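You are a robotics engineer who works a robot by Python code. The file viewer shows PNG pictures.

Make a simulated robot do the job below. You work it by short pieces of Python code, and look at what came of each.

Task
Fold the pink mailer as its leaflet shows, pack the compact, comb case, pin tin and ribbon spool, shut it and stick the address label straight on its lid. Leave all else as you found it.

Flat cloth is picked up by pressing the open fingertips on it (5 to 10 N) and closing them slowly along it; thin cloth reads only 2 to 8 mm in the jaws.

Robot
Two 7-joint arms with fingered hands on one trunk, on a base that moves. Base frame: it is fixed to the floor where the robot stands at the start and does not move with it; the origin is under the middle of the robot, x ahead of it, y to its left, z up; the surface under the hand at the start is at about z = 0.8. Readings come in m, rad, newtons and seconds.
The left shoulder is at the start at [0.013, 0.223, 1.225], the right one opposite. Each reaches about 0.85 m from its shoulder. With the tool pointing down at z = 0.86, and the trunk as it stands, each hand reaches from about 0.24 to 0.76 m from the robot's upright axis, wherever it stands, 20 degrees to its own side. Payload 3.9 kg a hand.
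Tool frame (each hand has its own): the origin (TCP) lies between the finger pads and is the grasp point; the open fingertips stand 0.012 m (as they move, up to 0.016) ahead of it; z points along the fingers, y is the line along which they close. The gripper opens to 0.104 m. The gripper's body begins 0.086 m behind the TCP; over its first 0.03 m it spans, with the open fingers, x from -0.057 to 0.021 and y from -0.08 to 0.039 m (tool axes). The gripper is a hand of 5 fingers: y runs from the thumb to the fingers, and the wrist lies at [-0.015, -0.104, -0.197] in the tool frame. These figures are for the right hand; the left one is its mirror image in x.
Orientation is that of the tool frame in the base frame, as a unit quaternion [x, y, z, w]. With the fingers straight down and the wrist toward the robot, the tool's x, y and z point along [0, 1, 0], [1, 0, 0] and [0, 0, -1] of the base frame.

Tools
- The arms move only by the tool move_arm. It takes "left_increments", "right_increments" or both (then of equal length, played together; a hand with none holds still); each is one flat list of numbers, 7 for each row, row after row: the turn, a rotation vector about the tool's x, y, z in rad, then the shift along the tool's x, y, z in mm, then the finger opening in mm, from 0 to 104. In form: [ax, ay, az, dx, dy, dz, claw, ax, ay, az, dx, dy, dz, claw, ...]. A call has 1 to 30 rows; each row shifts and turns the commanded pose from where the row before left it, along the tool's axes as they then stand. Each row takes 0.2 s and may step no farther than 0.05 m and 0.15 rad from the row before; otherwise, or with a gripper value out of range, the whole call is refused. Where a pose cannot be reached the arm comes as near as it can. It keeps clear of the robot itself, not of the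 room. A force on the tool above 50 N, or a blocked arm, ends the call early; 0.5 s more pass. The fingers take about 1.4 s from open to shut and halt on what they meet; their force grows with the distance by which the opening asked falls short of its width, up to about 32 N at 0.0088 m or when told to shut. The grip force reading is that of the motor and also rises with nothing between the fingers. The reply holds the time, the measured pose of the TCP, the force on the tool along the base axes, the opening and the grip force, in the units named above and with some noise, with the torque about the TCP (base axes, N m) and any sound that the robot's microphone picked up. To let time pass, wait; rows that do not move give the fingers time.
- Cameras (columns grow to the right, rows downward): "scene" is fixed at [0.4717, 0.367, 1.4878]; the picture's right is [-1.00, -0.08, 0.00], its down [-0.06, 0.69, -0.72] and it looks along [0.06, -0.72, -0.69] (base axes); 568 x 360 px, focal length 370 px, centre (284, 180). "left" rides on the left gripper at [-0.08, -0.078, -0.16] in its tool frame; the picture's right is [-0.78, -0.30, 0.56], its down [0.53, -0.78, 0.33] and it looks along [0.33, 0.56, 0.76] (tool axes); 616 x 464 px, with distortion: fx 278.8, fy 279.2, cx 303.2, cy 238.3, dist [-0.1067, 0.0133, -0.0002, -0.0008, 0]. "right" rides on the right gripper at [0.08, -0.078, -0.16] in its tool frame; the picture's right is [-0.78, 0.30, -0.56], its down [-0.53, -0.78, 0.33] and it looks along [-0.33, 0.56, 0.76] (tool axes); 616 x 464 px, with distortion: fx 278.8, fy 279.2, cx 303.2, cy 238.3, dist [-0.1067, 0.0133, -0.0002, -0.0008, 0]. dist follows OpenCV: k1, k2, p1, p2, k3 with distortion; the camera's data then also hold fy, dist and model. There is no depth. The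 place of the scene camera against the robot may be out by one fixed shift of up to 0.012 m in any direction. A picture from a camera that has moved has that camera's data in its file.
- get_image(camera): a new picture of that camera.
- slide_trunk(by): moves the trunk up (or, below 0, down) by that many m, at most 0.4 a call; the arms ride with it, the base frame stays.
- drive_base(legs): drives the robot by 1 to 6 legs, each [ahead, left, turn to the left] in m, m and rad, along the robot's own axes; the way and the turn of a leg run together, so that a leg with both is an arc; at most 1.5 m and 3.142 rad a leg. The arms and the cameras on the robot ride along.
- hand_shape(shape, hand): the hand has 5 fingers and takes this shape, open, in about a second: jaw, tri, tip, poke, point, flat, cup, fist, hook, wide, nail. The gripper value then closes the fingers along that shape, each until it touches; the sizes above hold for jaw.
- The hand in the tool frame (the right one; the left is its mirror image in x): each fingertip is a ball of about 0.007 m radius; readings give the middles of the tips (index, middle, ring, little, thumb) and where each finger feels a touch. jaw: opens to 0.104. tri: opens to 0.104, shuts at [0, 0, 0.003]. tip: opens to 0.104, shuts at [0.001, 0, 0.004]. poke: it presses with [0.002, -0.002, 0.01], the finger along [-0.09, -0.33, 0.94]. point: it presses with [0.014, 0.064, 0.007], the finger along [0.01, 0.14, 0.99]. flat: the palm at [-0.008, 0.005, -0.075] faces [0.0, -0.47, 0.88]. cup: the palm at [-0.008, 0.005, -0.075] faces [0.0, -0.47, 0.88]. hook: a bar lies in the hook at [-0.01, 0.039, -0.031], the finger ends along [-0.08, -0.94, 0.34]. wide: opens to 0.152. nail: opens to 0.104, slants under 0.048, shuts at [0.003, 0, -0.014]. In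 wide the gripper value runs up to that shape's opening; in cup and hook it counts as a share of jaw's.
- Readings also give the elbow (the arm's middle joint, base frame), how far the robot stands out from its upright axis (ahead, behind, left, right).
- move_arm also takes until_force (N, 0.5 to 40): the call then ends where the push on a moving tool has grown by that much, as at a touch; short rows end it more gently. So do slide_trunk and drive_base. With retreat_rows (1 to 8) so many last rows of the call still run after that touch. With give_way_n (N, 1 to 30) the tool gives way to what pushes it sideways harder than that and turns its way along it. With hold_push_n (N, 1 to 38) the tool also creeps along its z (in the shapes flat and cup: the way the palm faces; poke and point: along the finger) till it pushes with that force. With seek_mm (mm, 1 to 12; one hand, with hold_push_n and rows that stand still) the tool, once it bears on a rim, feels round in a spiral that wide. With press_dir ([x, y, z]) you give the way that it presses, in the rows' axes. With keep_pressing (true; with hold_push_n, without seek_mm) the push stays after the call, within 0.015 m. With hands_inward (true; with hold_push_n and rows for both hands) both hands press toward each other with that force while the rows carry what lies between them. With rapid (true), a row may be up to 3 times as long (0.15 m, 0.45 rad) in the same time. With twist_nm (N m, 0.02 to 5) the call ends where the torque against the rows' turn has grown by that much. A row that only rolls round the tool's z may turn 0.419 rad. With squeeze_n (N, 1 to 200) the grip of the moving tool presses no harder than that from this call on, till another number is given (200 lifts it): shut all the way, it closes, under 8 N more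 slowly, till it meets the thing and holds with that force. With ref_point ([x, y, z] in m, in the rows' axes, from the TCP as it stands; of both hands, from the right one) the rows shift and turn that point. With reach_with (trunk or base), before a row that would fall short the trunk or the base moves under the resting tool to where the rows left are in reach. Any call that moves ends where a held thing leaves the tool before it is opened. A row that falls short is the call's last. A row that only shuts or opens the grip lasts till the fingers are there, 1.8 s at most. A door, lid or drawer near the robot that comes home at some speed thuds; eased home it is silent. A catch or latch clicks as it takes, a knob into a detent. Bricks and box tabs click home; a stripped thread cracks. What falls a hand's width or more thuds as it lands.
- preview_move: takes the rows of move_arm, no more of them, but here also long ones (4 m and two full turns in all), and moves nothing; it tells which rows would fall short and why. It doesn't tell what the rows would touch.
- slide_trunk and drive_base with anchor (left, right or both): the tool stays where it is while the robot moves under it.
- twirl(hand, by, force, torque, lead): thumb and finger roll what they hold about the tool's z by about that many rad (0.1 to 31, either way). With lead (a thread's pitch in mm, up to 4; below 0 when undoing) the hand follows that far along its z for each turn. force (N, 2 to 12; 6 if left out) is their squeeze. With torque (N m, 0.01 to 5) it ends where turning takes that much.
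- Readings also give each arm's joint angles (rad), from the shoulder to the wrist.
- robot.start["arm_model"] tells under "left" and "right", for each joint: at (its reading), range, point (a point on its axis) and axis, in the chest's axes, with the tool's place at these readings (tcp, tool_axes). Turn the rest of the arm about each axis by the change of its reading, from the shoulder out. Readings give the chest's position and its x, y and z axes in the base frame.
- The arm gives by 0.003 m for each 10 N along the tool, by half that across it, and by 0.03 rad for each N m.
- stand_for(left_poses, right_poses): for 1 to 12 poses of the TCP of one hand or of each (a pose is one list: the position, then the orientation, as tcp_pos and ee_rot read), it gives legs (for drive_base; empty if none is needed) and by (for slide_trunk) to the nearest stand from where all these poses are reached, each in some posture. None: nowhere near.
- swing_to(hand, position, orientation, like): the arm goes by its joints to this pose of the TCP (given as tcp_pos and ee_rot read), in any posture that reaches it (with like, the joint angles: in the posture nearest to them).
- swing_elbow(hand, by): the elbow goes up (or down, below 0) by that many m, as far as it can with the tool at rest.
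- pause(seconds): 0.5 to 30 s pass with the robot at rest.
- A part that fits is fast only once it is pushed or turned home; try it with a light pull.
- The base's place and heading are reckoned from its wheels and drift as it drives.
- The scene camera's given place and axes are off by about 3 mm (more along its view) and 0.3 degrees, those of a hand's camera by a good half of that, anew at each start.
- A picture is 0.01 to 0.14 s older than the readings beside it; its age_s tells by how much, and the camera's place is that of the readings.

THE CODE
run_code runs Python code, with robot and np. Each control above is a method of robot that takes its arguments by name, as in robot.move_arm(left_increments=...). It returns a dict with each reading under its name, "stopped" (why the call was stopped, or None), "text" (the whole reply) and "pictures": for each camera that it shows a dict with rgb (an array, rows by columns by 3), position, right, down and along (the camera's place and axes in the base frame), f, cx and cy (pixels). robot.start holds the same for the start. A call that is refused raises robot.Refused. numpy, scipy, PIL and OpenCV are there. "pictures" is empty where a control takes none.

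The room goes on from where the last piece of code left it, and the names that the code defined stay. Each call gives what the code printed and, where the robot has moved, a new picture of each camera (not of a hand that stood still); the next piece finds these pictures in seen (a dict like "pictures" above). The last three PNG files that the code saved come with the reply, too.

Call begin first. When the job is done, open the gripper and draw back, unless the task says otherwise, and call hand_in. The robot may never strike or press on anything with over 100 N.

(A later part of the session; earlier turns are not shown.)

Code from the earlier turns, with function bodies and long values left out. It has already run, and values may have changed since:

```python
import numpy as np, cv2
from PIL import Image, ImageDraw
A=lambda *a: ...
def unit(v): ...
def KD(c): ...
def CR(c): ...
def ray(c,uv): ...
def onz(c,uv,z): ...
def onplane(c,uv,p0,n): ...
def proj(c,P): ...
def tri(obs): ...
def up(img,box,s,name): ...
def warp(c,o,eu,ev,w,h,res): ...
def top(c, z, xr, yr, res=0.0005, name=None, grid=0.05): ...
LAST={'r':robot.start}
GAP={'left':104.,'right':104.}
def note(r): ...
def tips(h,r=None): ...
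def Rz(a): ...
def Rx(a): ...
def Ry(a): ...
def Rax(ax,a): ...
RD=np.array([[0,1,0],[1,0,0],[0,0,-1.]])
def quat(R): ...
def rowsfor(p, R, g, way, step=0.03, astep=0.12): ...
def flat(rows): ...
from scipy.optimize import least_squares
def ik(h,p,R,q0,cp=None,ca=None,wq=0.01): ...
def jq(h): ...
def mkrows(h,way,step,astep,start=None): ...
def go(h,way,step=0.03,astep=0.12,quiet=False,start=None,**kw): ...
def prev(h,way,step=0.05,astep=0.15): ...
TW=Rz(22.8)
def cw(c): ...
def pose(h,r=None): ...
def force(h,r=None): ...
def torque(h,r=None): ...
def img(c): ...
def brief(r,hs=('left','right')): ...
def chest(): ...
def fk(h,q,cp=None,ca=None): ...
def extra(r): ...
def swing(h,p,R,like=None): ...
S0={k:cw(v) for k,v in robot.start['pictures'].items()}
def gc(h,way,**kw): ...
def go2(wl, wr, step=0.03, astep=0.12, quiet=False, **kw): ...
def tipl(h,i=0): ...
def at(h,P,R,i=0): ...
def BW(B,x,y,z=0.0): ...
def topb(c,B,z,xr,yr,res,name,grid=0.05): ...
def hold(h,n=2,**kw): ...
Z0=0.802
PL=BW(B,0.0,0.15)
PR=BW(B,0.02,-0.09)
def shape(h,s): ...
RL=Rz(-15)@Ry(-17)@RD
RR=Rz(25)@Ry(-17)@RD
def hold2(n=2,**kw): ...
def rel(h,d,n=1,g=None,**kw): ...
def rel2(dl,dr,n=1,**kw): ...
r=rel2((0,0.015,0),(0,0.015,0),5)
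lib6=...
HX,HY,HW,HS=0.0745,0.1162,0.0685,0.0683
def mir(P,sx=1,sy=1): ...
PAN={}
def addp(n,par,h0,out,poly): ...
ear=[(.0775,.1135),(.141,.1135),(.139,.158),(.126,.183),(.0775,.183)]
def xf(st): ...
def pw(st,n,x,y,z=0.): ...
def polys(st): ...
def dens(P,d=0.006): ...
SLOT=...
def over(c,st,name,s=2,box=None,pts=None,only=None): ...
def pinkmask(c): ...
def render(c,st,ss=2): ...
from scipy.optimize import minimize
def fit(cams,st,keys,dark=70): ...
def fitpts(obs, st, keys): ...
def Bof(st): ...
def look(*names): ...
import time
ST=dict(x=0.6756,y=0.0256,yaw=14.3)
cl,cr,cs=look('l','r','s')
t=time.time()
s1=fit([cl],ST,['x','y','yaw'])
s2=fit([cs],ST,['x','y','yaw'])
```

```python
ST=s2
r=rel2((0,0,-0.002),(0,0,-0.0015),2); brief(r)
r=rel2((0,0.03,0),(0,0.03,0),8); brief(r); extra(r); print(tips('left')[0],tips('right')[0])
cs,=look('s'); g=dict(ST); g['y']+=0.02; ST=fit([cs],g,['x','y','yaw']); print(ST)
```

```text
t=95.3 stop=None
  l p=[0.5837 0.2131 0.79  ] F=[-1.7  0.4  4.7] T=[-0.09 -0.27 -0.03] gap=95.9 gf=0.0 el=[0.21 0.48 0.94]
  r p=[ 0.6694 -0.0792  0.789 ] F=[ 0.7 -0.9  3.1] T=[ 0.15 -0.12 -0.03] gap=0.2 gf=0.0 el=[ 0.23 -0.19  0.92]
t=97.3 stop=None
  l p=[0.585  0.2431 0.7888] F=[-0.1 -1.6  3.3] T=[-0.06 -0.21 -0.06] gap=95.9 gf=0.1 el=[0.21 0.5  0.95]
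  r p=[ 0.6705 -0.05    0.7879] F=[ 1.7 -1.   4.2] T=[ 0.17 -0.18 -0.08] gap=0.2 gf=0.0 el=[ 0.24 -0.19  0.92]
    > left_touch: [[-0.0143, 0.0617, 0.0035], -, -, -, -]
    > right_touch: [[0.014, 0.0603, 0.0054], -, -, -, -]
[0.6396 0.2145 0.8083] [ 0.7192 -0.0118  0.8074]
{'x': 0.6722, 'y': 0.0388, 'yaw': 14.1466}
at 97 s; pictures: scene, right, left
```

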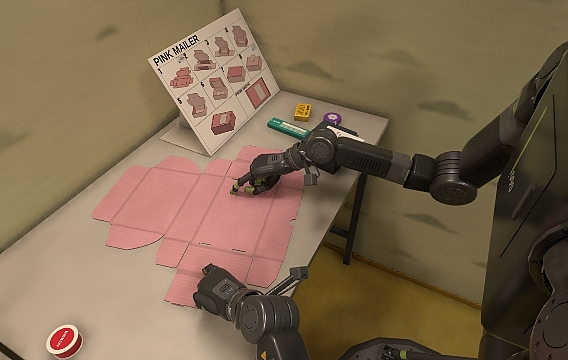

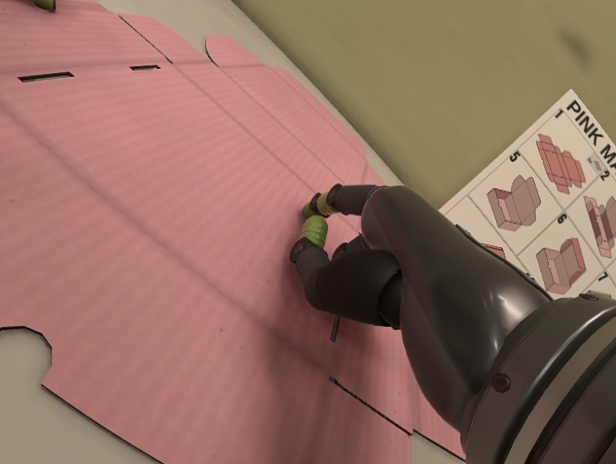

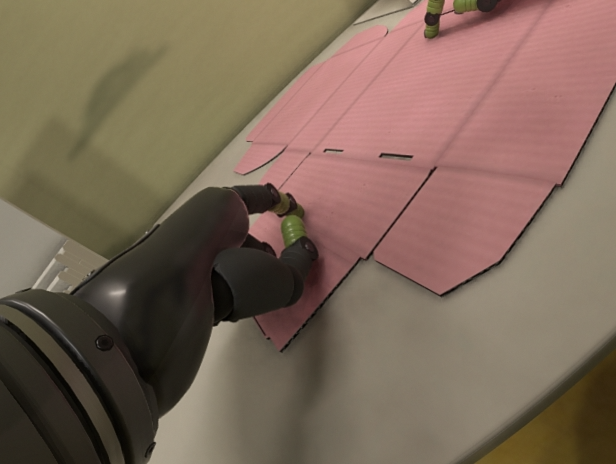

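```python
lib7 = r'''
SHP={'left':'point','right':'point'}
def shape(h,s):
    r=note(robot.hand_shape(shape=s,hand=h)); GAP[h]=104. if s!='wide' else 152.; SHP[h]=s
    print(h,s,'tips',A(r[h+'_fingertips']).tolist()); extra(r); return r
def mx(h,v): v=A(v).copy(); v[...,0]*=(1 if h=='right' else -1); return v
def caps(h,s=None,g=None):
    s=s or SHP[h]; g=(GAP[h] if g is None else g)/1000; C=[]
    def ch(n,pts,r):
        for a,b in zip(pts[:-1],pts[1:]): C.append((n,mx(h,a),mx(h,b),r))
    ch('wrist',[(-.015,-.106,-.196),(-.015,-.055,-.128)],.042)
    for x in (.005,-.017,-.039): ch('palm',[(x*.8,-.035,-.112),(x,.027,-.081)],.018)
    ch('cam',[(.085,-.086,-.172),(.085,-.086,-.172)],.026); ch('stalk',[(.085,-.086,-.172),(.01,-.075,-.155)],.008)
    X=[.012,-.008,-.027,-.046]
    cur=lambda i,x:ch('curl',[(x,.033,-.077),(x,.031,-.036-.004*(i-1)),(x*.95,.002,-.035-.004*(i-1)),(x*.9,-.008,-.056)],.0085)
    if s in('jaw','tri','tip'):
        t=g/2+.007; w=g/.104; nf={'jaw':4,'tri':2,'tip':1}[s]
        tx={'jaw':[.006,-.011,-.028,-.043],'tri':[.009,-.009],'tip':[0.]}[s]; tz=[.003,.004,0,-.016]
        for i in range(4):
            if i<nf: ch('f%d'%i,[(X[i],.035,-.075),((X[i]+tx[i])/2,.028+.024*w,-.029+(tz[i]-.003)/2),(tx[i],t,tz[i])],.008)
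            else: cur(i,X[i])
        ch('thenar',[(.003,-.024,-.091),(.002,-.032-.008*w,-.051)],.014); ch('thumb',[(.002,-.032-.008*w,-.051),(0,-.02-.03*w,-.014),(0,-t,.002)],.009)
    elif s=='nail':
        t=g/2+.004; z=np.interp(g,[.03,.048],[-.0145,-.0085]); 
        ch('f0',[(X[0],.035,-.075),(.007,t+.032,-.034),(.004,t+.018,-.014),(.003,t,z)],.008)
        for i in (1,2,3): cur(i,X[i])
        ch('thenar',[(.003,-.024,-.091),(.002,-.043,-.055)],.014); ch('thumb',[(.002,-.043,-.055),(.002,-t-.019,-.017),(.002,-t,z)],.0085)
    elif s=='point':
        ch('f0',[(X[0],.035,-.075),(.013,.057,-.033),(.014,.063,0)],.0075)
        for i in (1,2,3): cur(i,X[i])
        ch('thenar',[(.003,-.024,-.091),(.014,-.015,-.05)],.014); ch('thumb',[(.014,-.015,-.05),(.019,.011,-.024),(.018,.033,-.027)],.009)
    elif s=='poke':
        ch('f0',[(X[0],.035,-.075),(.006,.014,-.031),(.003,0,.003)],.0075)
        for i in (1,2,3): cur(i,X[i])
        ch('thenar',[(.003,-.024,-.091),(.01,-.035,-.05)],.014); ch('thumb',[(.01,-.035,-.05),(.01,-.015,-.025)],.009)
    return C
def spheres(h,p,R,s=None,g=None,q=None):
    P=[];r=[];N=[]
    for n,a,b,rad in caps(h,s,g):
        k=max(1,int(np.linalg.norm(b-a)/0.005))
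        for i in range(k+1): P.append(p+R@(a+(b-a)*i/k)); r.append(rad); N.append(n)
    if q is not None:
        pts=fk(h,q)[2]
        for i in range(16): P.append(pts[5]+(pts[3]-pts[5])*i/15); r.append(0.045+0.015*(i>12)); N.append('forearm')
    return A(P),A(r),N
def pdist(P,n,T):
    R,t=T[n]; Q=(P-t)@R; poly=PAN[n]['poly'][:,:2]; d=np.full(len(Q),9.); ins=np.zeros(len(Q),bool)
    for a,b in zip(poly,np.roll(poly,-1,0)):
        u=np.clip(((Q[:,:2]-a)@(b-a))/((b-a)@(b-a)),0,1); d=np.minimum(d,np.linalg.norm(Q[:,:2]-a-u[:,None]*(b-a),axis=1))
        ins^=((a[1]>Q[:,1])!=(b[1]>Q[:,1]))&(Q[:,0]<(b[0]-a[0])*(Q[:,1]-a[1])/(b[1]-a[1]+1e-12)+a[0])
    d[ins]=0; return np.hypot(d,Q[:,2])
def boxd(P,c,R,hs):
    Q=np.abs((P-A(c))@R)-A(hs); return np.linalg.norm(np.maximum(Q,0),axis=1)+np.minimum(Q.max(1),0)
OBS={'disp':((0.575,-0.268,0.835),Rz(-8),(0.085,0.066,0.042)),'leaf':((0.935,-0.315,0.934),Ry(30),(0.005,0.212,0.152)),
     'wallR':((0.5,-0.645,1),np.eye(3),(1,0.1,1)),'wallB':((1.19,0,1),np.eye(3),(0.1,1,1)),'table':((0.775,-0.01,0.78),np.eye(3),(0.315,0.52,0.02)),
     'spool':((0.775,0.455,0.815),np.eye(3),(0.026,0.026,0.015)),'rack':((0.9,0.85,0.95),np.eye(3),(0.2,0.29,0.17))}
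def clear(h,p,R,st,s=None,g=None,q=None,other=None,thr=0.008):
    P,r,N=spheres(h,p,R,s,g,q); out={}; N=np.array(N)
    def add(k,d):
        for nn in set(N[d<thr]): out[nn+'-'+k]=round(float(d[N==nn].min())*1000)
    if st is not None:
        T=xf(st)
        for n in PAN: add(n,pdist(P,n,T)-r)
    for k,o in OBS.items(): add(k,boxd(P,*o)-r)
    if other is not None:
        P2,r2,_=other; d=(np.linalg.norm(P[:,None]-P2[None],axis=2)-r2[None]).min(1)-r; add('other',d-0.012)
    return out
def cur_sph(h): return spheres(h,*pose(h),q=jq(h))
def oth(h): return 'left' if h=='right' else 'right'
def chk(h,p,R,st=None,q0=None,other='cur',**kw):
    q,e,ea=ik(h,A(p),R,jq(h) if q0 is None else q0)
    o=cur_sph(oth(h)) if isinstance(other,str) else other
    print('  p',A(p).round(3),'ik %.1fmm %.1fdeg'%(e*1000,np.degrees(ea)),q.round(2),'el',fk(h,q)[2][3].round(2),clear(h,A(p),R,st,q=q,other=o,**kw)); return q
'''
open('lib7.py','w').write(lib7); exec(lib7)
r=rel2((0,0,0.07),(0,0,0.09),4); brief(r)
r=go('left',[(A(0.56,0.22,0.90),Rz(0)@RD,104)])
shape('right','poke'); shape('left','nail')
cl,cr,cs=look('l','r','s'); ST=fit([cl,cr],ST,['x','y','yaw']); print(ST); B=Bof(ST)
RH=Rz(75)@RD; PH=BW(B,0.035,-0.04)
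chk('right',PH+A(0,0,0.011),RH,ST)
RN=Rz(B[2])@Ry(-15)@RD
chk('left',BW(B,-0.13,0.05,0.012),RN,ST,g=48,other=spheres('right',PH+A(0,0,0.011),RH))
r=go('right',[(PH+A(0,0,0.08),RH,104)])
```

```text
t=98.7 stop=None
  l p=[0.5852 0.2424 0.857 ] F=[ 0.3 -0.1  0.6] T=[0.01 0.   0.01] gap=95.9 gf=0.1 el=[0.23 0.51 0.97]
  r p=[ 0.6706 -0.0482  0.8758] F=[-1.1  0.2  0.4] T=[-0.01 -0.    0.  ] gap=95.9 gf=0.0 el=[ 0.26 -0.19  0.93]
t=99.8 stop=None
  l p=[0.5611 0.2205 0.8996] F=[0.2 0.2 0.5] T=[ 0.   -0.01 -0.01] gap=95.9 gf=0.2 el=[0.29 0.45 0.97]
    err mm [ 1.1  0.5 -0.4] deg 0.4 q [ 0.53  0.42 -0.73  2.04  0.22 -1.65  0.81]
right poke tips [[0.0022, 0.0063, 0.0041], [-0.0087, -0.0031, -0.0445], [-0.025, -0.0071, -0.0499], [-0.0381, -0.0091, -0.0556], [0.0106, 0.0017, -0.0396]]
left nail tips [[0.0007, 0.0575, 0.0014], [0.0091, -0.0045, -0.0479], [0.0248, -0.0081, -0.0567], [0.0365, -0.0083, -0.0619], [-0.0006, -0.056, 0.0021]]
{'x': 0.6739, 'y': 0.0385, 'yaw': 13.5671}
  p [0.717 0.008 0.813] ik 0.0mm 0.0deg [ 0.93  0.05 -0.22  0.62  0.83 -1.32 -1.3 ] el [ 0.4  -0.12  1.04] {'f0-base': 1, 'f0-table': 3}
  p [0.536 0.057 0.814] ik 0.0mm 0.0deg [ 0.45 -0.   -1.17  1.62 -0.49 -1.61  1.33] el [0.27 0.31 0.93] {'thumb-table': 6}
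t=104.6 stop=None
  r p=[0.7157 0.0071 0.8815] F=[-0.7 -0.3  0.9] T=[ 0.04 -0.    0.01] gap=0.0 gf=0.0 el=[ 0.41 -0.16  1.05]
    err mm [-1.6 -0.7 -0.5] deg 0.3 q [ 0.97  0.17 -0.47  0.86  1.05 -1.4  -1.08]
at 105 s; pictures: scene, right, left
```

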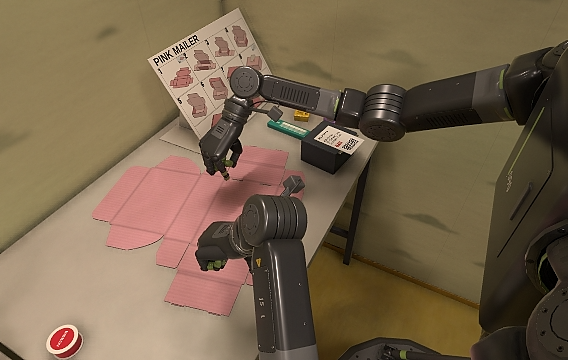

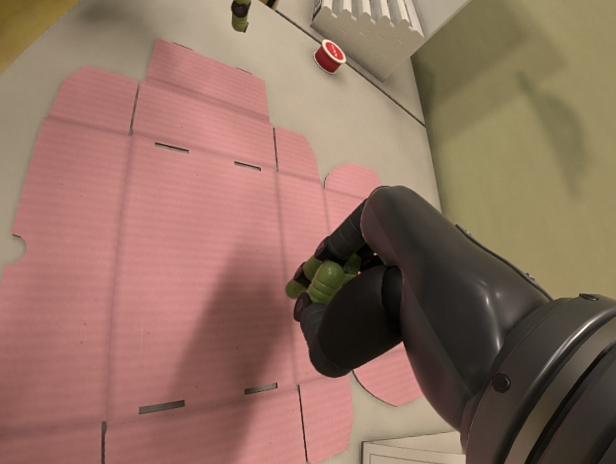

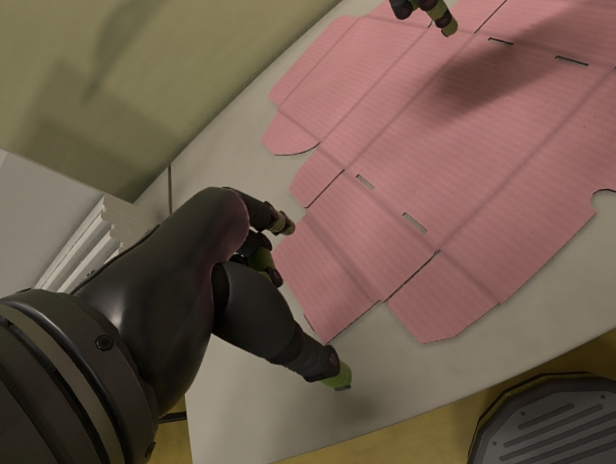

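```python
PH=BW(B,0.04,-0.04)
r=go('right',[(PH+A(0,0,0.025),RH,104)])
r=go('right',[(PH+A(0,0,0.004),RH,104)],step=0.003,until_force=3)
r=hold('right',5,hold_push_n=12,keep_pressing=True); brief(r); extra(r)
RN=Rz(B[2])@Ry(-12)@RD
NL=A(-0.001,-0.025,0.001)  # thumb nail edge in tool frame at opening 48
r=go('left',[(BW(B,-0.158,0.05,0.05)-RN@NL,RN,48)])
r=go('left',[(BW(B,-0.158,0.05,0.012)-RN@NL,RN,48)])
r=go('left',[(BW(B,-0.158,0.05,-0.012)-RN@NL,RN,48)],step=0.002,until_force=2)
p,R=pose('left'); print(p+R@NL,tips('left')[[0,4]],tipl('left',4))
cl,cr=look('l','r'); up(cl,(240,200,440,400),4,'a.png')
```

```text
t=105.7 stop=None
  r p=[0.7213 0.0109 0.8266] F=[ 0.4 -0.5  0.4] T=[ 0.03 -0.02  0.01] gap=0.0 gf=0.1 el=[ 0.41 -0.14  1.06]
    err mm [-0.8  1.9 -0.4] deg 0.4 q [ 0.98  0.12 -0.46  0.64  1.05 -1.28 -1.23]
t=107.5 stop=stopped in row 6 (right hand): the force on the tool changed by as much as was asked; the commanded pose now lies on the row's line, as far along as the tool got
  r p=[0.7262 0.0094 0.8143] F=[-0.1 -0.3 -0.3] T=[-0.02  0.    0.  ] gap=0.0 gf=0.0 el=[ 0.41 -0.14  1.05]
    err mm [4.1 0.4 8.3] deg 0.5 q [ 0.99  0.1  -0.46  0.56  1.05 -1.24 -1.27]
    > stopped in row 6 (right hand): the force on the tool changed by as much as was asked; the commanded pose now lies on the row's line, as far along as the tool got
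t=108.8 stop=None
  l p=[0.5599 0.2212 0.8989] F=[0.5 0.2 0.1] T=[0.   0.02 0.01] gap=98.6 gf=0.0 el=[0.29 0.45 0.97]
  r p=[0.7262 0.0096 0.8138] F=[-3.1  2.  12.7] T=[ 0.08  0.08 -0.01] gap=0.0 gf=0.1 el=[ 0.41 -0.13  1.06]
    > left_mean force: [0.35, 0.17, -0.11]
    > right_mean force: [-0.78, 2.3, 9.29]
    > right_still pressing with: 12
    > right_touch: [[0.0043, 0.0021, 0.0102], -, -, -, -]
t=111.1 stop=None
  l p=[0.5319 0.0549 0.859 ] F=[-0.4  0.   0.5] T=[ 0.   -0.03 -0.01] gap=47.7 gf=0.1 el=[0.28 0.3  0.94]
    err mm [-0.  -1.8  0.8] deg 0.3 q [ 0.48 -0.03 -1.11  1.72 -0.43 -1.73  1.22]
    > right_still pressing with: 12
    > right_touch: [[0.0055, 0.0045, 0.0099], -, -, -, -]
t=112.0 stop=None
  l p=[0.5334 0.0577 0.8203] F=[-0.5 -0.4  0.1] T=[-0.    0.03  0.01] gap=47.7 gf=0.2 el=[0.27 0.31 0.93]
    err mm [1.5 1.  0.1] deg 0.2 q [ 0.45 -0.   -1.13  1.65 -0.43 -1.64  1.28]
    > right_still pressing with: 12
    > right_touch: [[0.0049, 0.0042, 0.01], -, -, -, -]
t=115.0 stop=stopped in row 12 (left hand): the force on the tool changed by as much as was asked; the commanded pose now lies on the row's line, as far along as the tool got
  l p=[0.5309 0.0568 0.8012] F=[-0.7  0.   1.6] T=[-0.03  0.08  0.  ] gap=47.7 gf=0.1 el=[0.27 0.32 0.93]
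    err mm [-1.   0.1  5. ] deg 0.6 q [ 0.43 -0.   -1.14  1.61 -0.45 -1.59  1.31]
    > left_touch: [-, -, -, -, [0.0029, -0.0351, -0.0069]]
    > right_still pressing with: 12
    > right_touch: [[0.0045, 0.0003, 0.0096], -, -, -, -]
    > stopped in row 12 (left hand): the force on the tool changed by as much as was asked; the commanded pose now lies on the row's line, as far along as the tool got
[0.5075 0.0502 0.7952] [[0.5573 0.0625 0.821 ]
 [0.4983 0.0485 0.808 ]] [-0.0006 -0.0316 -0.0134]
at 115 s; pictures: scene, right, left, a.png
```

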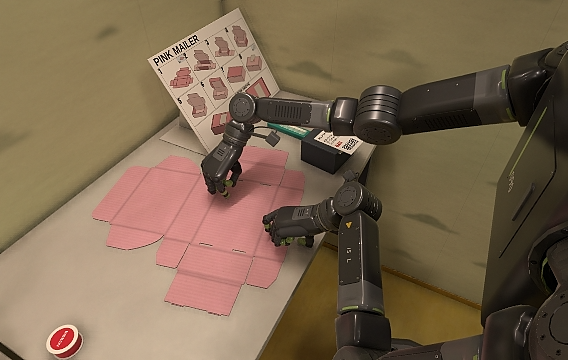

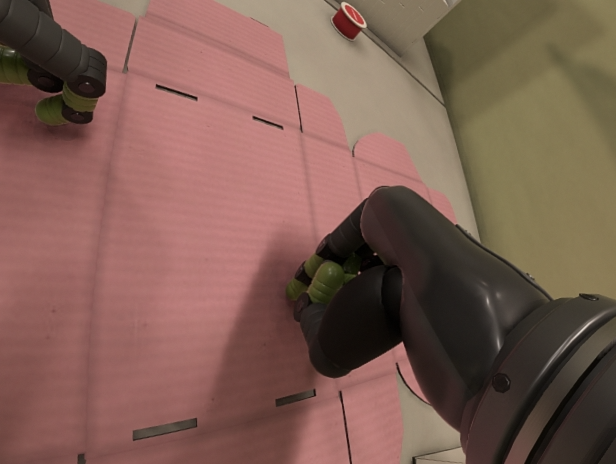

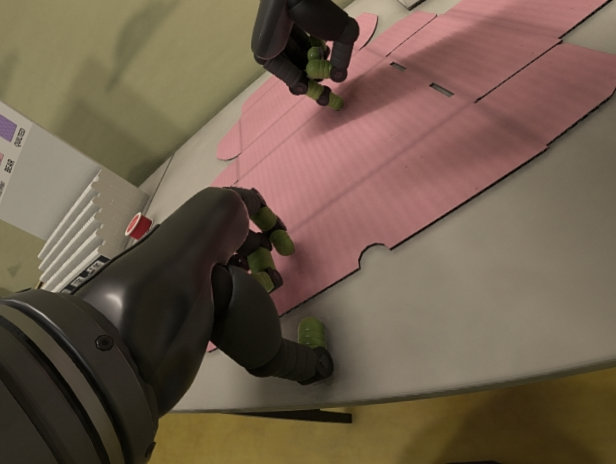

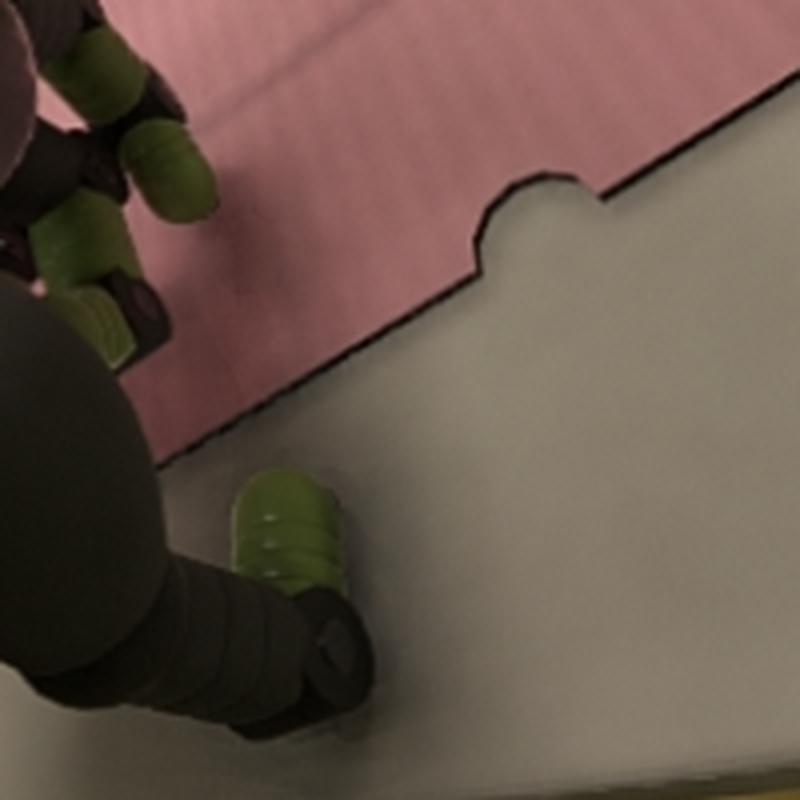

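```python
RN=Rz(B[2])@Ry(-3)@RD
TH=A(-0.001,-0.0316,-0.0134)
def toB(P,B): return Rz(B[2]).T@(A(P)-A(B[0],B[1],Z0))
r=go('left',[(BW(B,-0.160,0.05,0.014)-RN@TH,RN,48)])
r=go('left',[(BW(B,-0.160,0.05,0.0)-RN@TH,RN,48)],step=0.0015,until_force=2.5)
r=hold('left',3); brief(r); extra(r)
p,R=pose('left'); print(toB(p+R@TH,B))
ex=Rz(B[2])[:,0]
for i in range(5):
    r=rel('left',ex*0.004+A(0,0,-0.0003),2); r=hold('left',2); p,R=pose('left')
    print(toB(p+R@TH,B),Rz(B[2]).T@TW@A(r['left_mean force']),r.get('left_touch'),tipl('left',4))
    if (TW@A(r['left_mean force']))@ex<-4: break
cl,cr=look('l','r'); up(cl,(240,200,440,400),4,'a.png')
```

```text
t=116.8 stop=None
  l p=[0.5378 0.0578 0.8042] F=[-0.8  0.8  0.2] T=[-0.   -0.02 -0.01] gap=47.6 gf=0.1 el=[0.28 0.31 0.93]
    err mm [ 0.1 -0.3 -0.1] deg 0.5 q [ 0.46 -0.03 -1.04  1.6  -0.3  -1.62  1.22]
    > right_still pressing with: 12
    > right_touch: [[0.0054, -0.0053, 0.0081], -, -, -, -]
t=119.0 stop=stopped in row 9 (left hand): the force on the tool changed by as much as was asked; the commanded pose now lies on the row's line, as far along as the tool got
  l p=[0.5363 0.0574 0.7955] F=[ 1.  -0.1 -0.1] T=[0.01 0.   0.02] gap=47.9 gf=0.0 el=[0.28 0.31 0.93]
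    err mm [-1.5 -0.7  5.2] deg 0.1 q [ 0.45 -0.03 -1.04  1.58 -0.3  -1.6   1.23]
    > left_touch: [-, -, -, -, [0.0028, -0.0268, -0.0058]]
    > right_still pressing with: 12
    > right_touch: [[0.0063, -0.006, 0.008], -, -, -, -]
    > stopped in row 9 (left hand): the force on the tool changed by as much as was asked; the commanded pose now lies on the row's line, as far along as the tool got
t=120.2 stop=None
  l p=[0.5361 0.0577 0.7956] F=[0.4 1.  1.3] T=[-0.02  0.    0.  ] gap=47.9 gf=0.0 el=[0.27 0.3  0.94]
  r p=[0.727  0.0062 0.8114] F=[ 0.2  2.7 11.2] T=[-0.02  0.11  0.  ] gap=0.0 gf=0.1 el=[ 0.42 -0.14  1.06]
    > left_mean force: [-0.08, 0.24, 0.77]
    > left_touch: [-, -, -, -, [0.0022, -0.0264, -0.0057]]
    > right_mean force: [2.03, 2.85, 10.74]
    > right_still pressing with: 12
    > right_touch: [[0.0073, -0.0056, 0.0079], -, -, -, -]
[-0.1617  0.0499  0.0053]
[-0.1575  0.0498  0.0053] [ 0.3482 -0.0852  1.05  ] [None, None, None, None, [0.0017, -0.0266, -0.0059]] [-0.0005 -0.0326 -0.0149]
[-0.1521  0.0486  0.0051] [-1.3182  0.0694  4.02  ] [None, None, None, None, [0.0024, -0.0275, -0.0057]] [-0.0005 -0.0326 -0.0149]
[-0.1505  0.051   0.0041] [-2.8411  0.3385  4.12  ] [None, None, None, None, [0.0019, -0.0272, -0.0073]] [-0.0005 -0.0326 -0.0149]
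[-0.1475  0.0508  0.005 ] [-6.4991  1.1522  3.85  ] [None, None, None, None, [0.0015, -0.027, -0.0066]] [-0.0015 -0.0315 -0.0144]
at 126 s; pictures: scene, right, left, a.png
```

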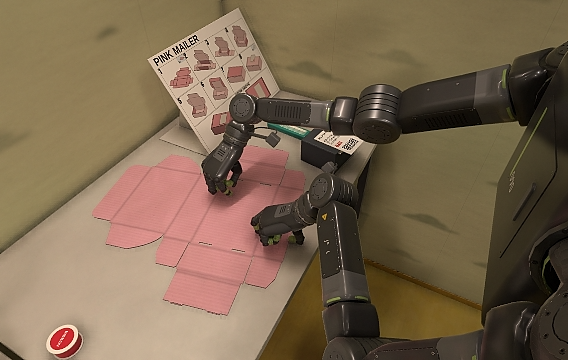

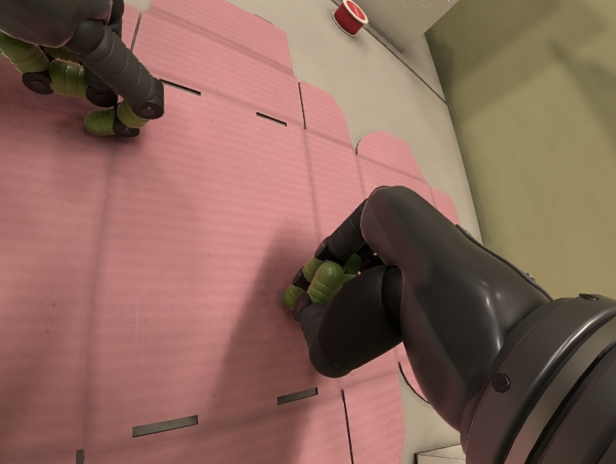

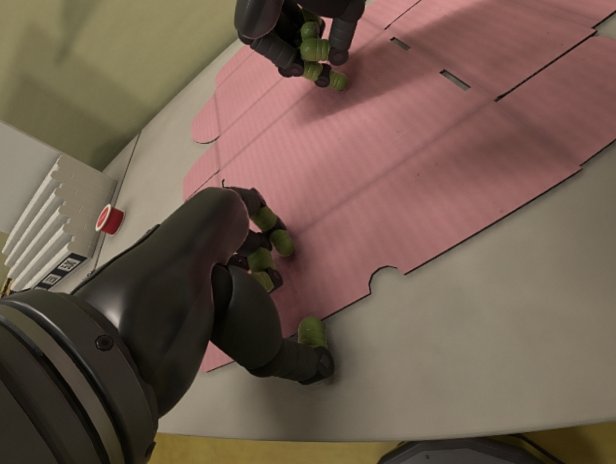

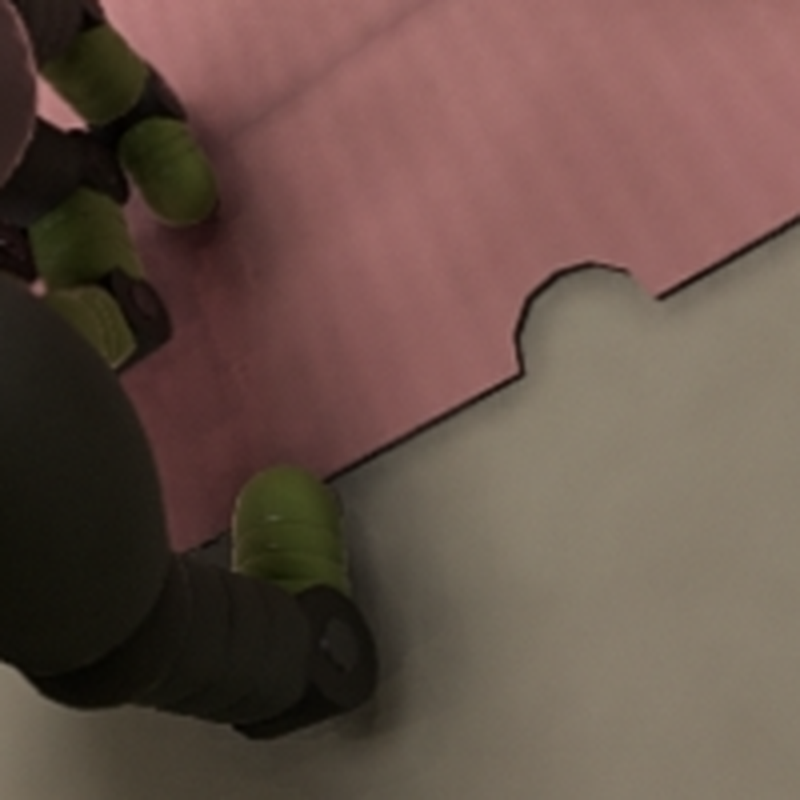

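```python
def mf(h,r=None):
    r=r or LAST['r']; return TW@A(r.get(h+'_mean force',r[h+'_wrist_force']))
for dz,dx in ((0.003,0),(0.003,0.0002),(0.004,0.0004),(0.005,0.0009)):
    r=rel('left',ex*dx+A(0,0,dz),2); r=hold('left',2); p,R=pose('left')
    print(toB(p+R@TH,B),Rz(B[2]).T@mf('left'),r.get('left_touch'),tipl('left',4))
brief(r)
cl,cr=look('l','r'); up(cl,(240,200,440,400),4,'a.png')
```

```text
[-0.1451  0.0499  0.0064] [-4.4341  1.1636 -0.57  ] [None, None, None, None, [0.0023, -0.027, -0.0052]] [-0.0012 -0.0312 -0.0135]
[-0.1448  0.0509  0.0084] [-3.4269  0.2028 -0.82  ] [None, None, None, None, [0.0036, -0.0271, -0.0058]] [-0.0011 -0.0323 -0.0141]
[-0.1434  0.05    0.015 ] [-0.2713 -0.0137  0.2   ] None [-0.0008 -0.0324 -0.0131]
[-0.1422  0.0502  0.0188] [ 0.2607 -0.1704  0.34  ] None [-0.0008 -0.0324 -0.0131]
t=132.5 stop=None
  l p=[0.555  0.0626 0.809 ] F=[-1.  -0.2 -0.7] T=[-0.   -0.02 -0.01] gap=47.4 gf=0.1 el=[0.29 0.3  0.94]
  r p=[0.728  0.0054 0.8096] F=[ 1.3  1.6 12.2] T=[-0.06  0.11  0.01] gap=0.0 gf=0.1 el=[ 0.41 -0.13  1.06]
at 133 s; pictures: scene, left, a.png
```

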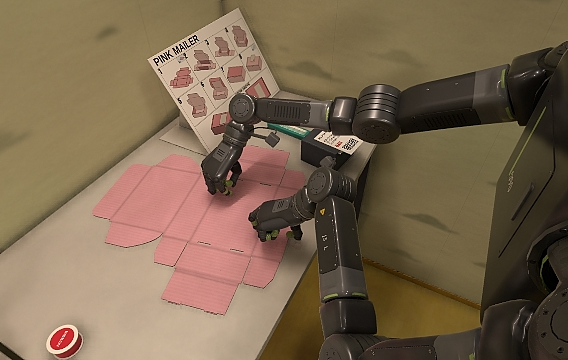

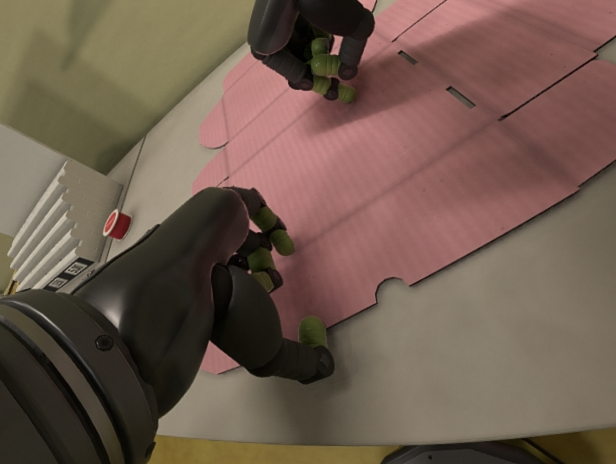

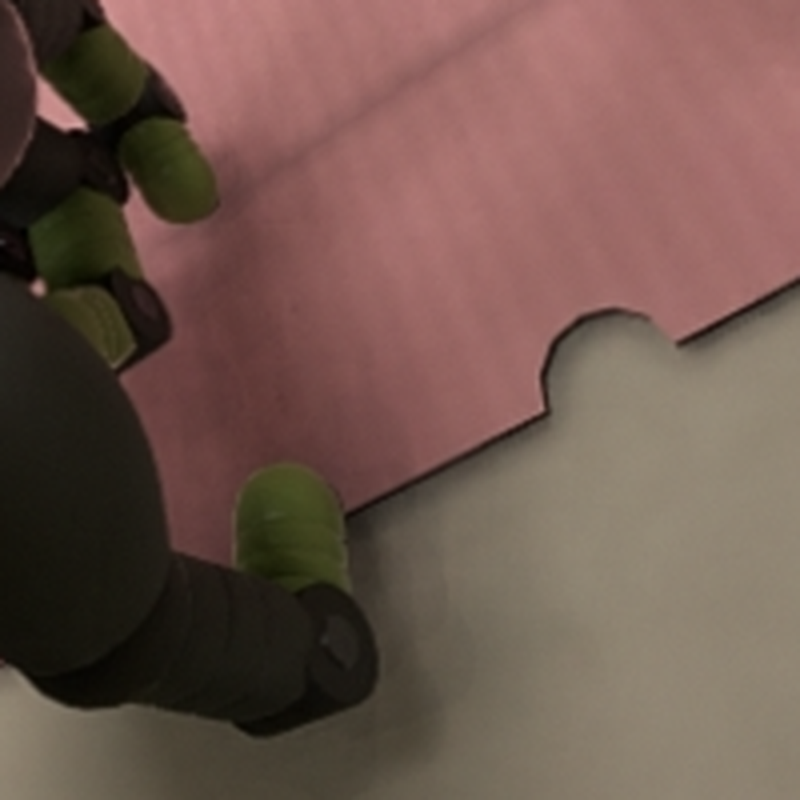

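```python
r=rel('left',-ex*0.03+A(0,0,0.005),2)
r=rel('right',(0,0,0.04),3)
shape('right','jaw')
r=go('right',[(BW(B,0.045,-0.045,0.04),RH,24,4)])
cl,cr,cs=look('l','r','s'); ST=fit([cl,cr],ST,['x','y','yaw','F']); print(ST); B=Bof(ST)
over(cl,ST,'a.png',4,(300,150,600,400)); up(cl,(300,200,500,400),5,'b.png')
```

```text
right jaw tips [[0.0044, 0.0506, 0.0052], [-0.0118, 0.0559, 0.0042], [-0.027, 0.0512, 0.0021], [-0.0428, 0.0472, -0.0151], [0.0003, -0.0562, 0.0018]]
t=137.3 stop=None
  r p=[0.7289 0.0053 0.842 ] F=[0.3 0.1 0.5] T=[ 0.04  0.03 -0.03] gap=31.9 gf=8.4 el=[ 0.41 -0.14  1.06]
    err mm [ 0.7 -0.  -0. ] deg 0.2 q [ 1.01  0.12 -0.46  0.63  1.04 -1.31 -1.22]
{'x': 0.6765, 'y': 0.0395, 'yaw': 12.6472, 'F': 4.1599}
at 137 s; pictures: scene, right, left, a.png, b.png
```

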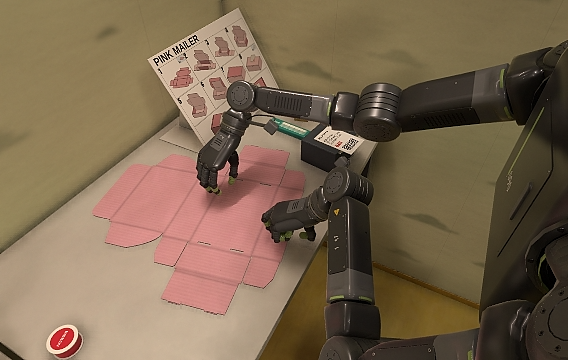

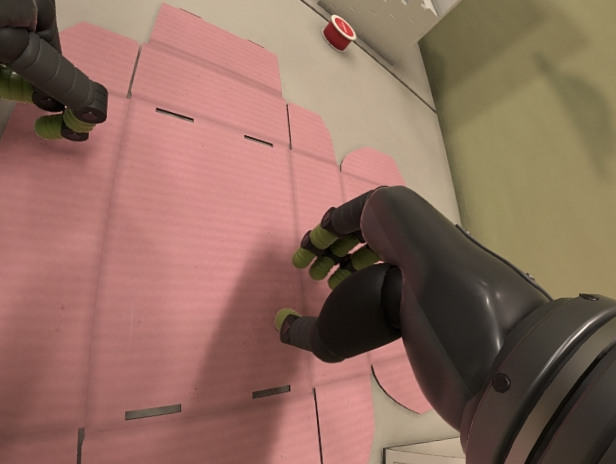

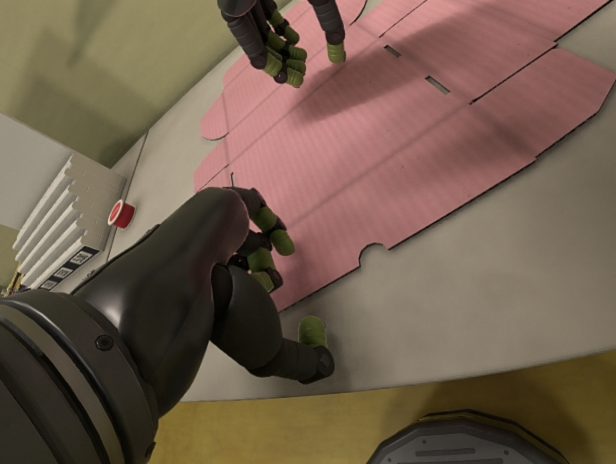

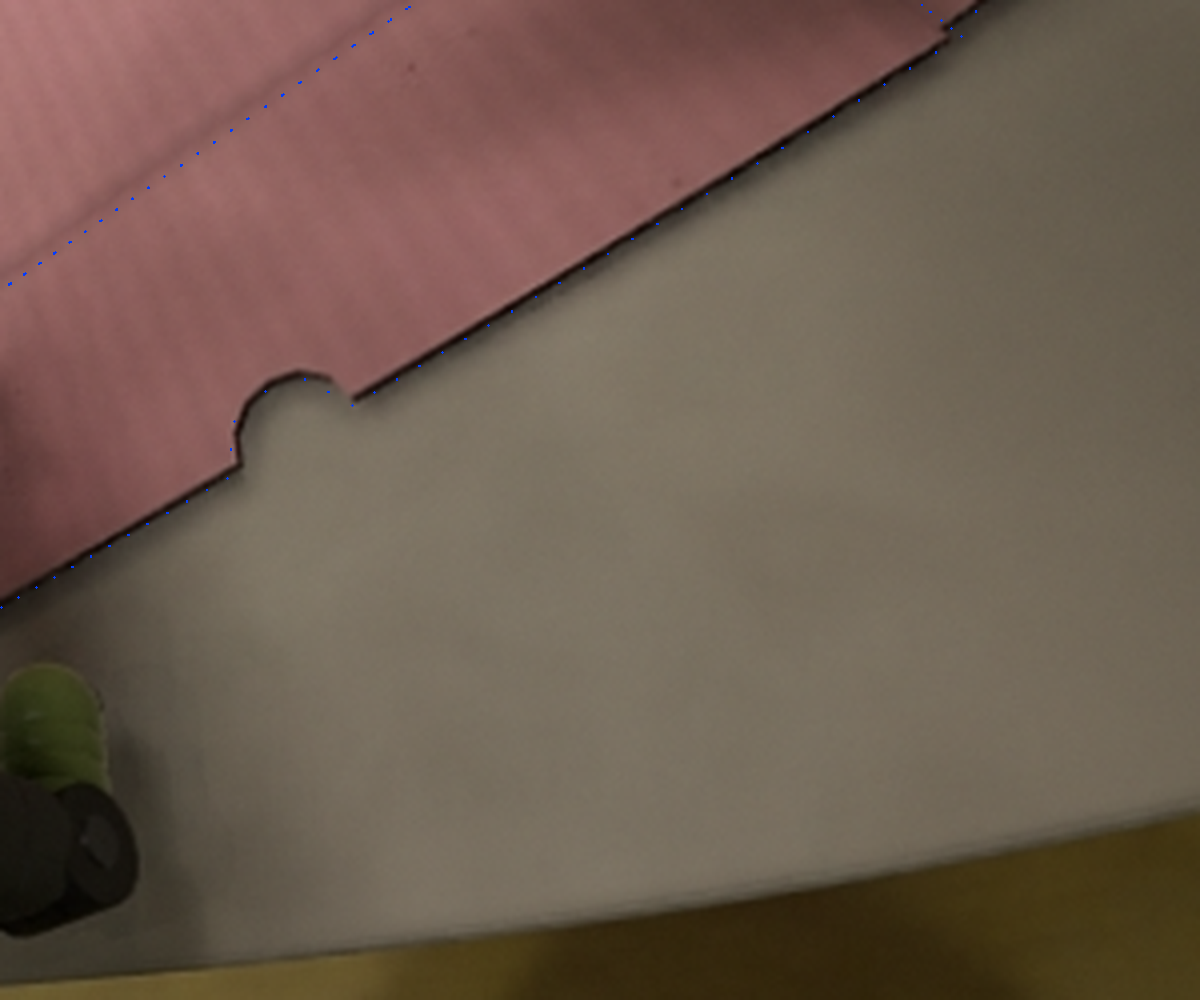

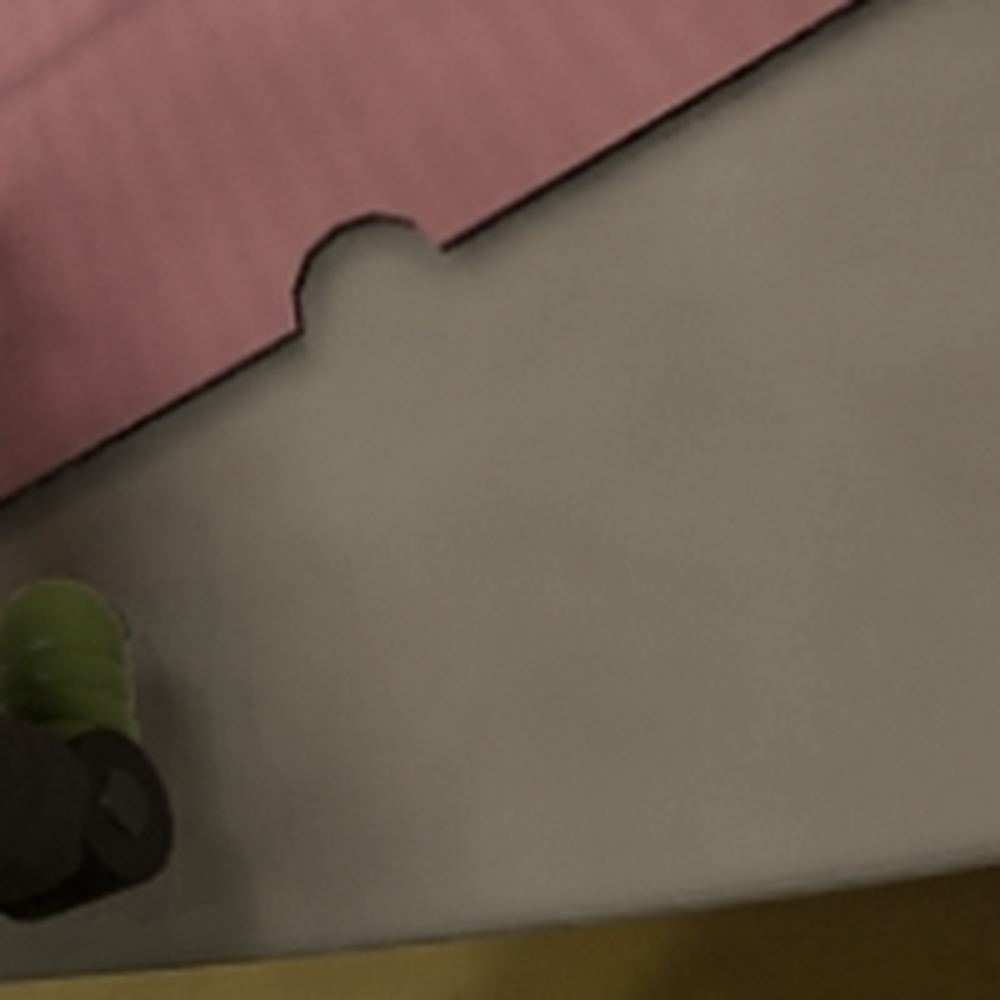

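```python
def press(h,P,R,g,N=12,z0=0.022):
    go(h,[(A(P)+A(0,0,z0),R,g)],quiet=True)
    go(h,[(A(P)+A(0,0,0.003),R,g)],step=0.003,until_force=3,quiet=True)
    r=hold(h,5,hold_push_n=N,keep_pressing=True); brief(r,(h,)); print('   ',r.get(h+'_touch')); return r
press('right',BW(B,0.045,-0.045),RH,24,14)
RN=Rz(B[2])@Ry(-3)@RD; ex=Rz(B[2])[:,0]
r=go('left',[(BW(B,-0.160,0.05,0.009)-RN@TH,RN,48)],quiet=True)
r=go('left',[(BW(B,-0.160,0.05,0.0)-RN@TH,RN,48)],step=0.0015,until_force=1.5,quiet=True)
p,R=pose('left'); print(toB(p+R@TH,B))
r=go('left',[(p+ex*0.02,RN,48)],step=0.002,until_force=3)
p,R=pose('left'); print(toB(p+R@TH,B))
r=note(robot.move_arm(left_increments=flat([[0,0,0,0,0,0,48]]*4+[[0,0,0,0,0,-1.5,48]]*10),hold_push_n=4,press_dir=[0,1,0])); brief(r); extra(r)
p,R=pose('left'); print(toB(p+R@TH,B))
cl,cr=look('l','r'); up(cl,(240,200,440,400),4,'a.png')
```

```text
t=140.9 stop=None
  r p=[0.732  0.0058 0.8151] F=[-0.9 -2.1 13.3] T=[-0.31  0.16  0.  ] gap=24.6 gf=0.0 el=[ 0.42 -0.13  1.07]
    [[0.0104, 0.0202, 0.0121], [-0.0068, 0.0168, 0.0119], None, None, [0.0047, -0.0242, 0.0122]]
[-0.1602  0.0486  0.0061]
t=145.3 stop=stopped in row 9 (left hand): the force on the tool changed by as much as was asked; the commanded pose now lies on the row's line, as far along as the tool got
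  l p=[0.5521 0.0623 0.7962] F=[-1.8  0.4  0.7] T=[0.05 0.   0.01] gap=47.9 gf=0.1 el=[0.29 0.31 0.94]
    err mm [-8.2 -1.9 -0.2] deg 0.1 q [ 0.51 -0.   -1.06  1.55 -0.23 -1.58  1.23]
    > left_touch: [-, -, -, -, [0.0009, -0.0269, -0.0078]]
    > right_still pressing with: 14
    > right_touch: [[0.0101, 0.0198, 0.0118], -, -, -, [0.0032, -0.0234, 0.0121]]
    > stopped in row 9 (left hand): the force on the tool changed by as much as was asked; the commanded pose now lies on the row's line, as far along as the tool got
[-0.1487  0.0485  0.0059]
t=148.6 stop=None
  l p=[0.5598 0.065  0.8111] F=[ 0.1 -0.1  0.2] T=[-0.03 -0.01  0.04] gap=47.4 gf=0.0 el=[0.3  0.31 0.94]
  r p=[0.7341 0.0092 0.8158] F=[ 0.8  3.3 13.3] T=[-0.12  0.09 -0.05] gap=25.9 gf=0.0 el=[ 0.42 -0.13  1.07]
    > right_still pressing with: 14
    > right_touch: [[0.0101, 0.022, 0.013], -, -, -, [0.0033, -0.0245, 0.0124]]
[-0.1406  0.0495  0.0208]
at 149 s; pictures: scene, right, left, a.png
```

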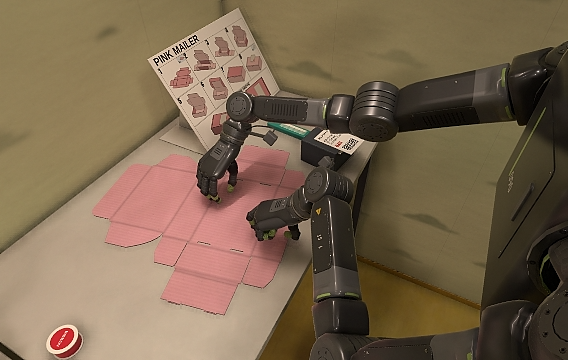

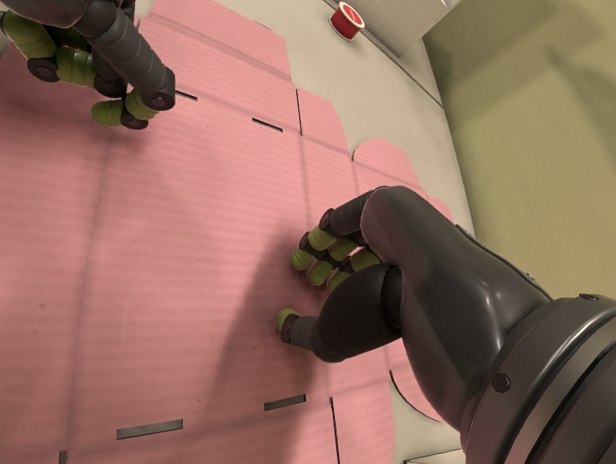

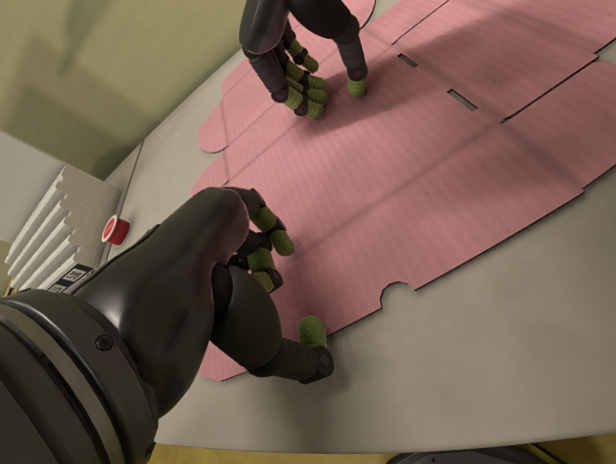

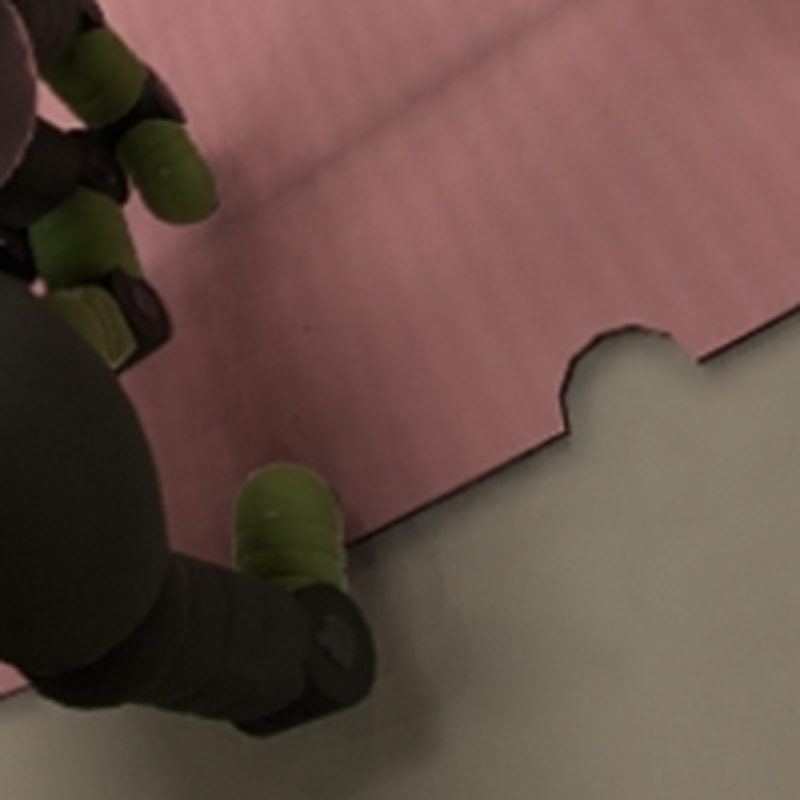

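```python
r=hold('right',6,hold_push_n=24,keep_pressing=True); brief(r,('right',))
r=go('left',[(BW(B,-0.158,0.05,0.02)-RN@TH,RN,48)],quiet=True)
RN=Rz(B[2])@Ry(-1.5)@RD
r=go('left',[(BW(B,-0.155,0.05,0.009)-RN@TH,RN,48)],quiet=True)
r=go('left',[(BW(B,-0.155,0.05,0.0)-RN@TH,RN,48)],step=0.0015,until_force=1.5,quiet=True)
def rep(h,T,r=None):
    p,R=pose(h); t=LAST['r'].get(h+'_touch')
    print((toB(p+R@T,B)*1000).round(1),'F',(Rz(B[2]).T@mf(h)).round(1),None if t is None else [(i,x) for i,x in enumerate(t) if x is not None])
r=rel('left',(0,0,-0.002),2); r=hold('left',2); rep('left',TH)
for i in range(8):
    r=rel('left',ex*0.002,1); r=hold('left',2); rep('left',TH)
    if mf('left')@ex<-12: break
cl,cr=look('l','r'); up(cl,(240,200,440,400),4,'a.png')
```

```text
t=150.1 stop=None
  r p=[0.7331 0.0078 0.8145] F=[-1.6  1.3 24.8] T=[-0.55  0.3  -0.01] gap=25.0 gf=0.1 el=[ 0.43 -0.13  1.07]
[-155.1   50.2    6.3] F [0.  1.2 3.8] [(0, [-0.0039, 0.0276, -0.0061])]
[-153.6   49.1    6.2] F [-1.6 -0.2  3.6] [(0, [-0.0039, 0.028, -0.0066])]
[-152.5   47.6    5.8] F [-2.   0.1  4.4] [(0, [-0.0054, 0.0275, -0.0055])]
[-150.8   50.8    6.7] F [-1.7 -0.1  4.4] [(0, [-0.0048, 0.0293, -0.006])]
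[-147.1   48.3    8. ] F [-3.3  0.5  5.8] [(0, [-0.0038, 0.0284, -0.0061]), (4, [0.0021, -0.0278, -0.0059])]
[-146.9   49.4    6.2] F [-5.2  0.   4.1] [(0, [-0.0036, 0.0285, -0.0061]), (4, [0.0018, -0.0284, -0.0052])]
[-145.8   49.3    6.2] F [-9.7  2.3  6.2] [(0, [-0.0047, 0.0289, -0.0055]), (4, [0.003, -0.027, -0.0057])]
[-146.1   49.1    5.8] F [-10.9   3.2   6. ] [(0, [-0.0053, 0.0268, -0.0069]), (4, [0.0024, -0.0266, -0.0068])]
[-145.2   49.     6.1] F [-12.4   4.5   6.5] [(0, [-0.0047, 0.0264, -0.0055]), (4, [0.0033, -0.0269, -0.0056])]
at 168 s; pictures: scene, left, a.png
```

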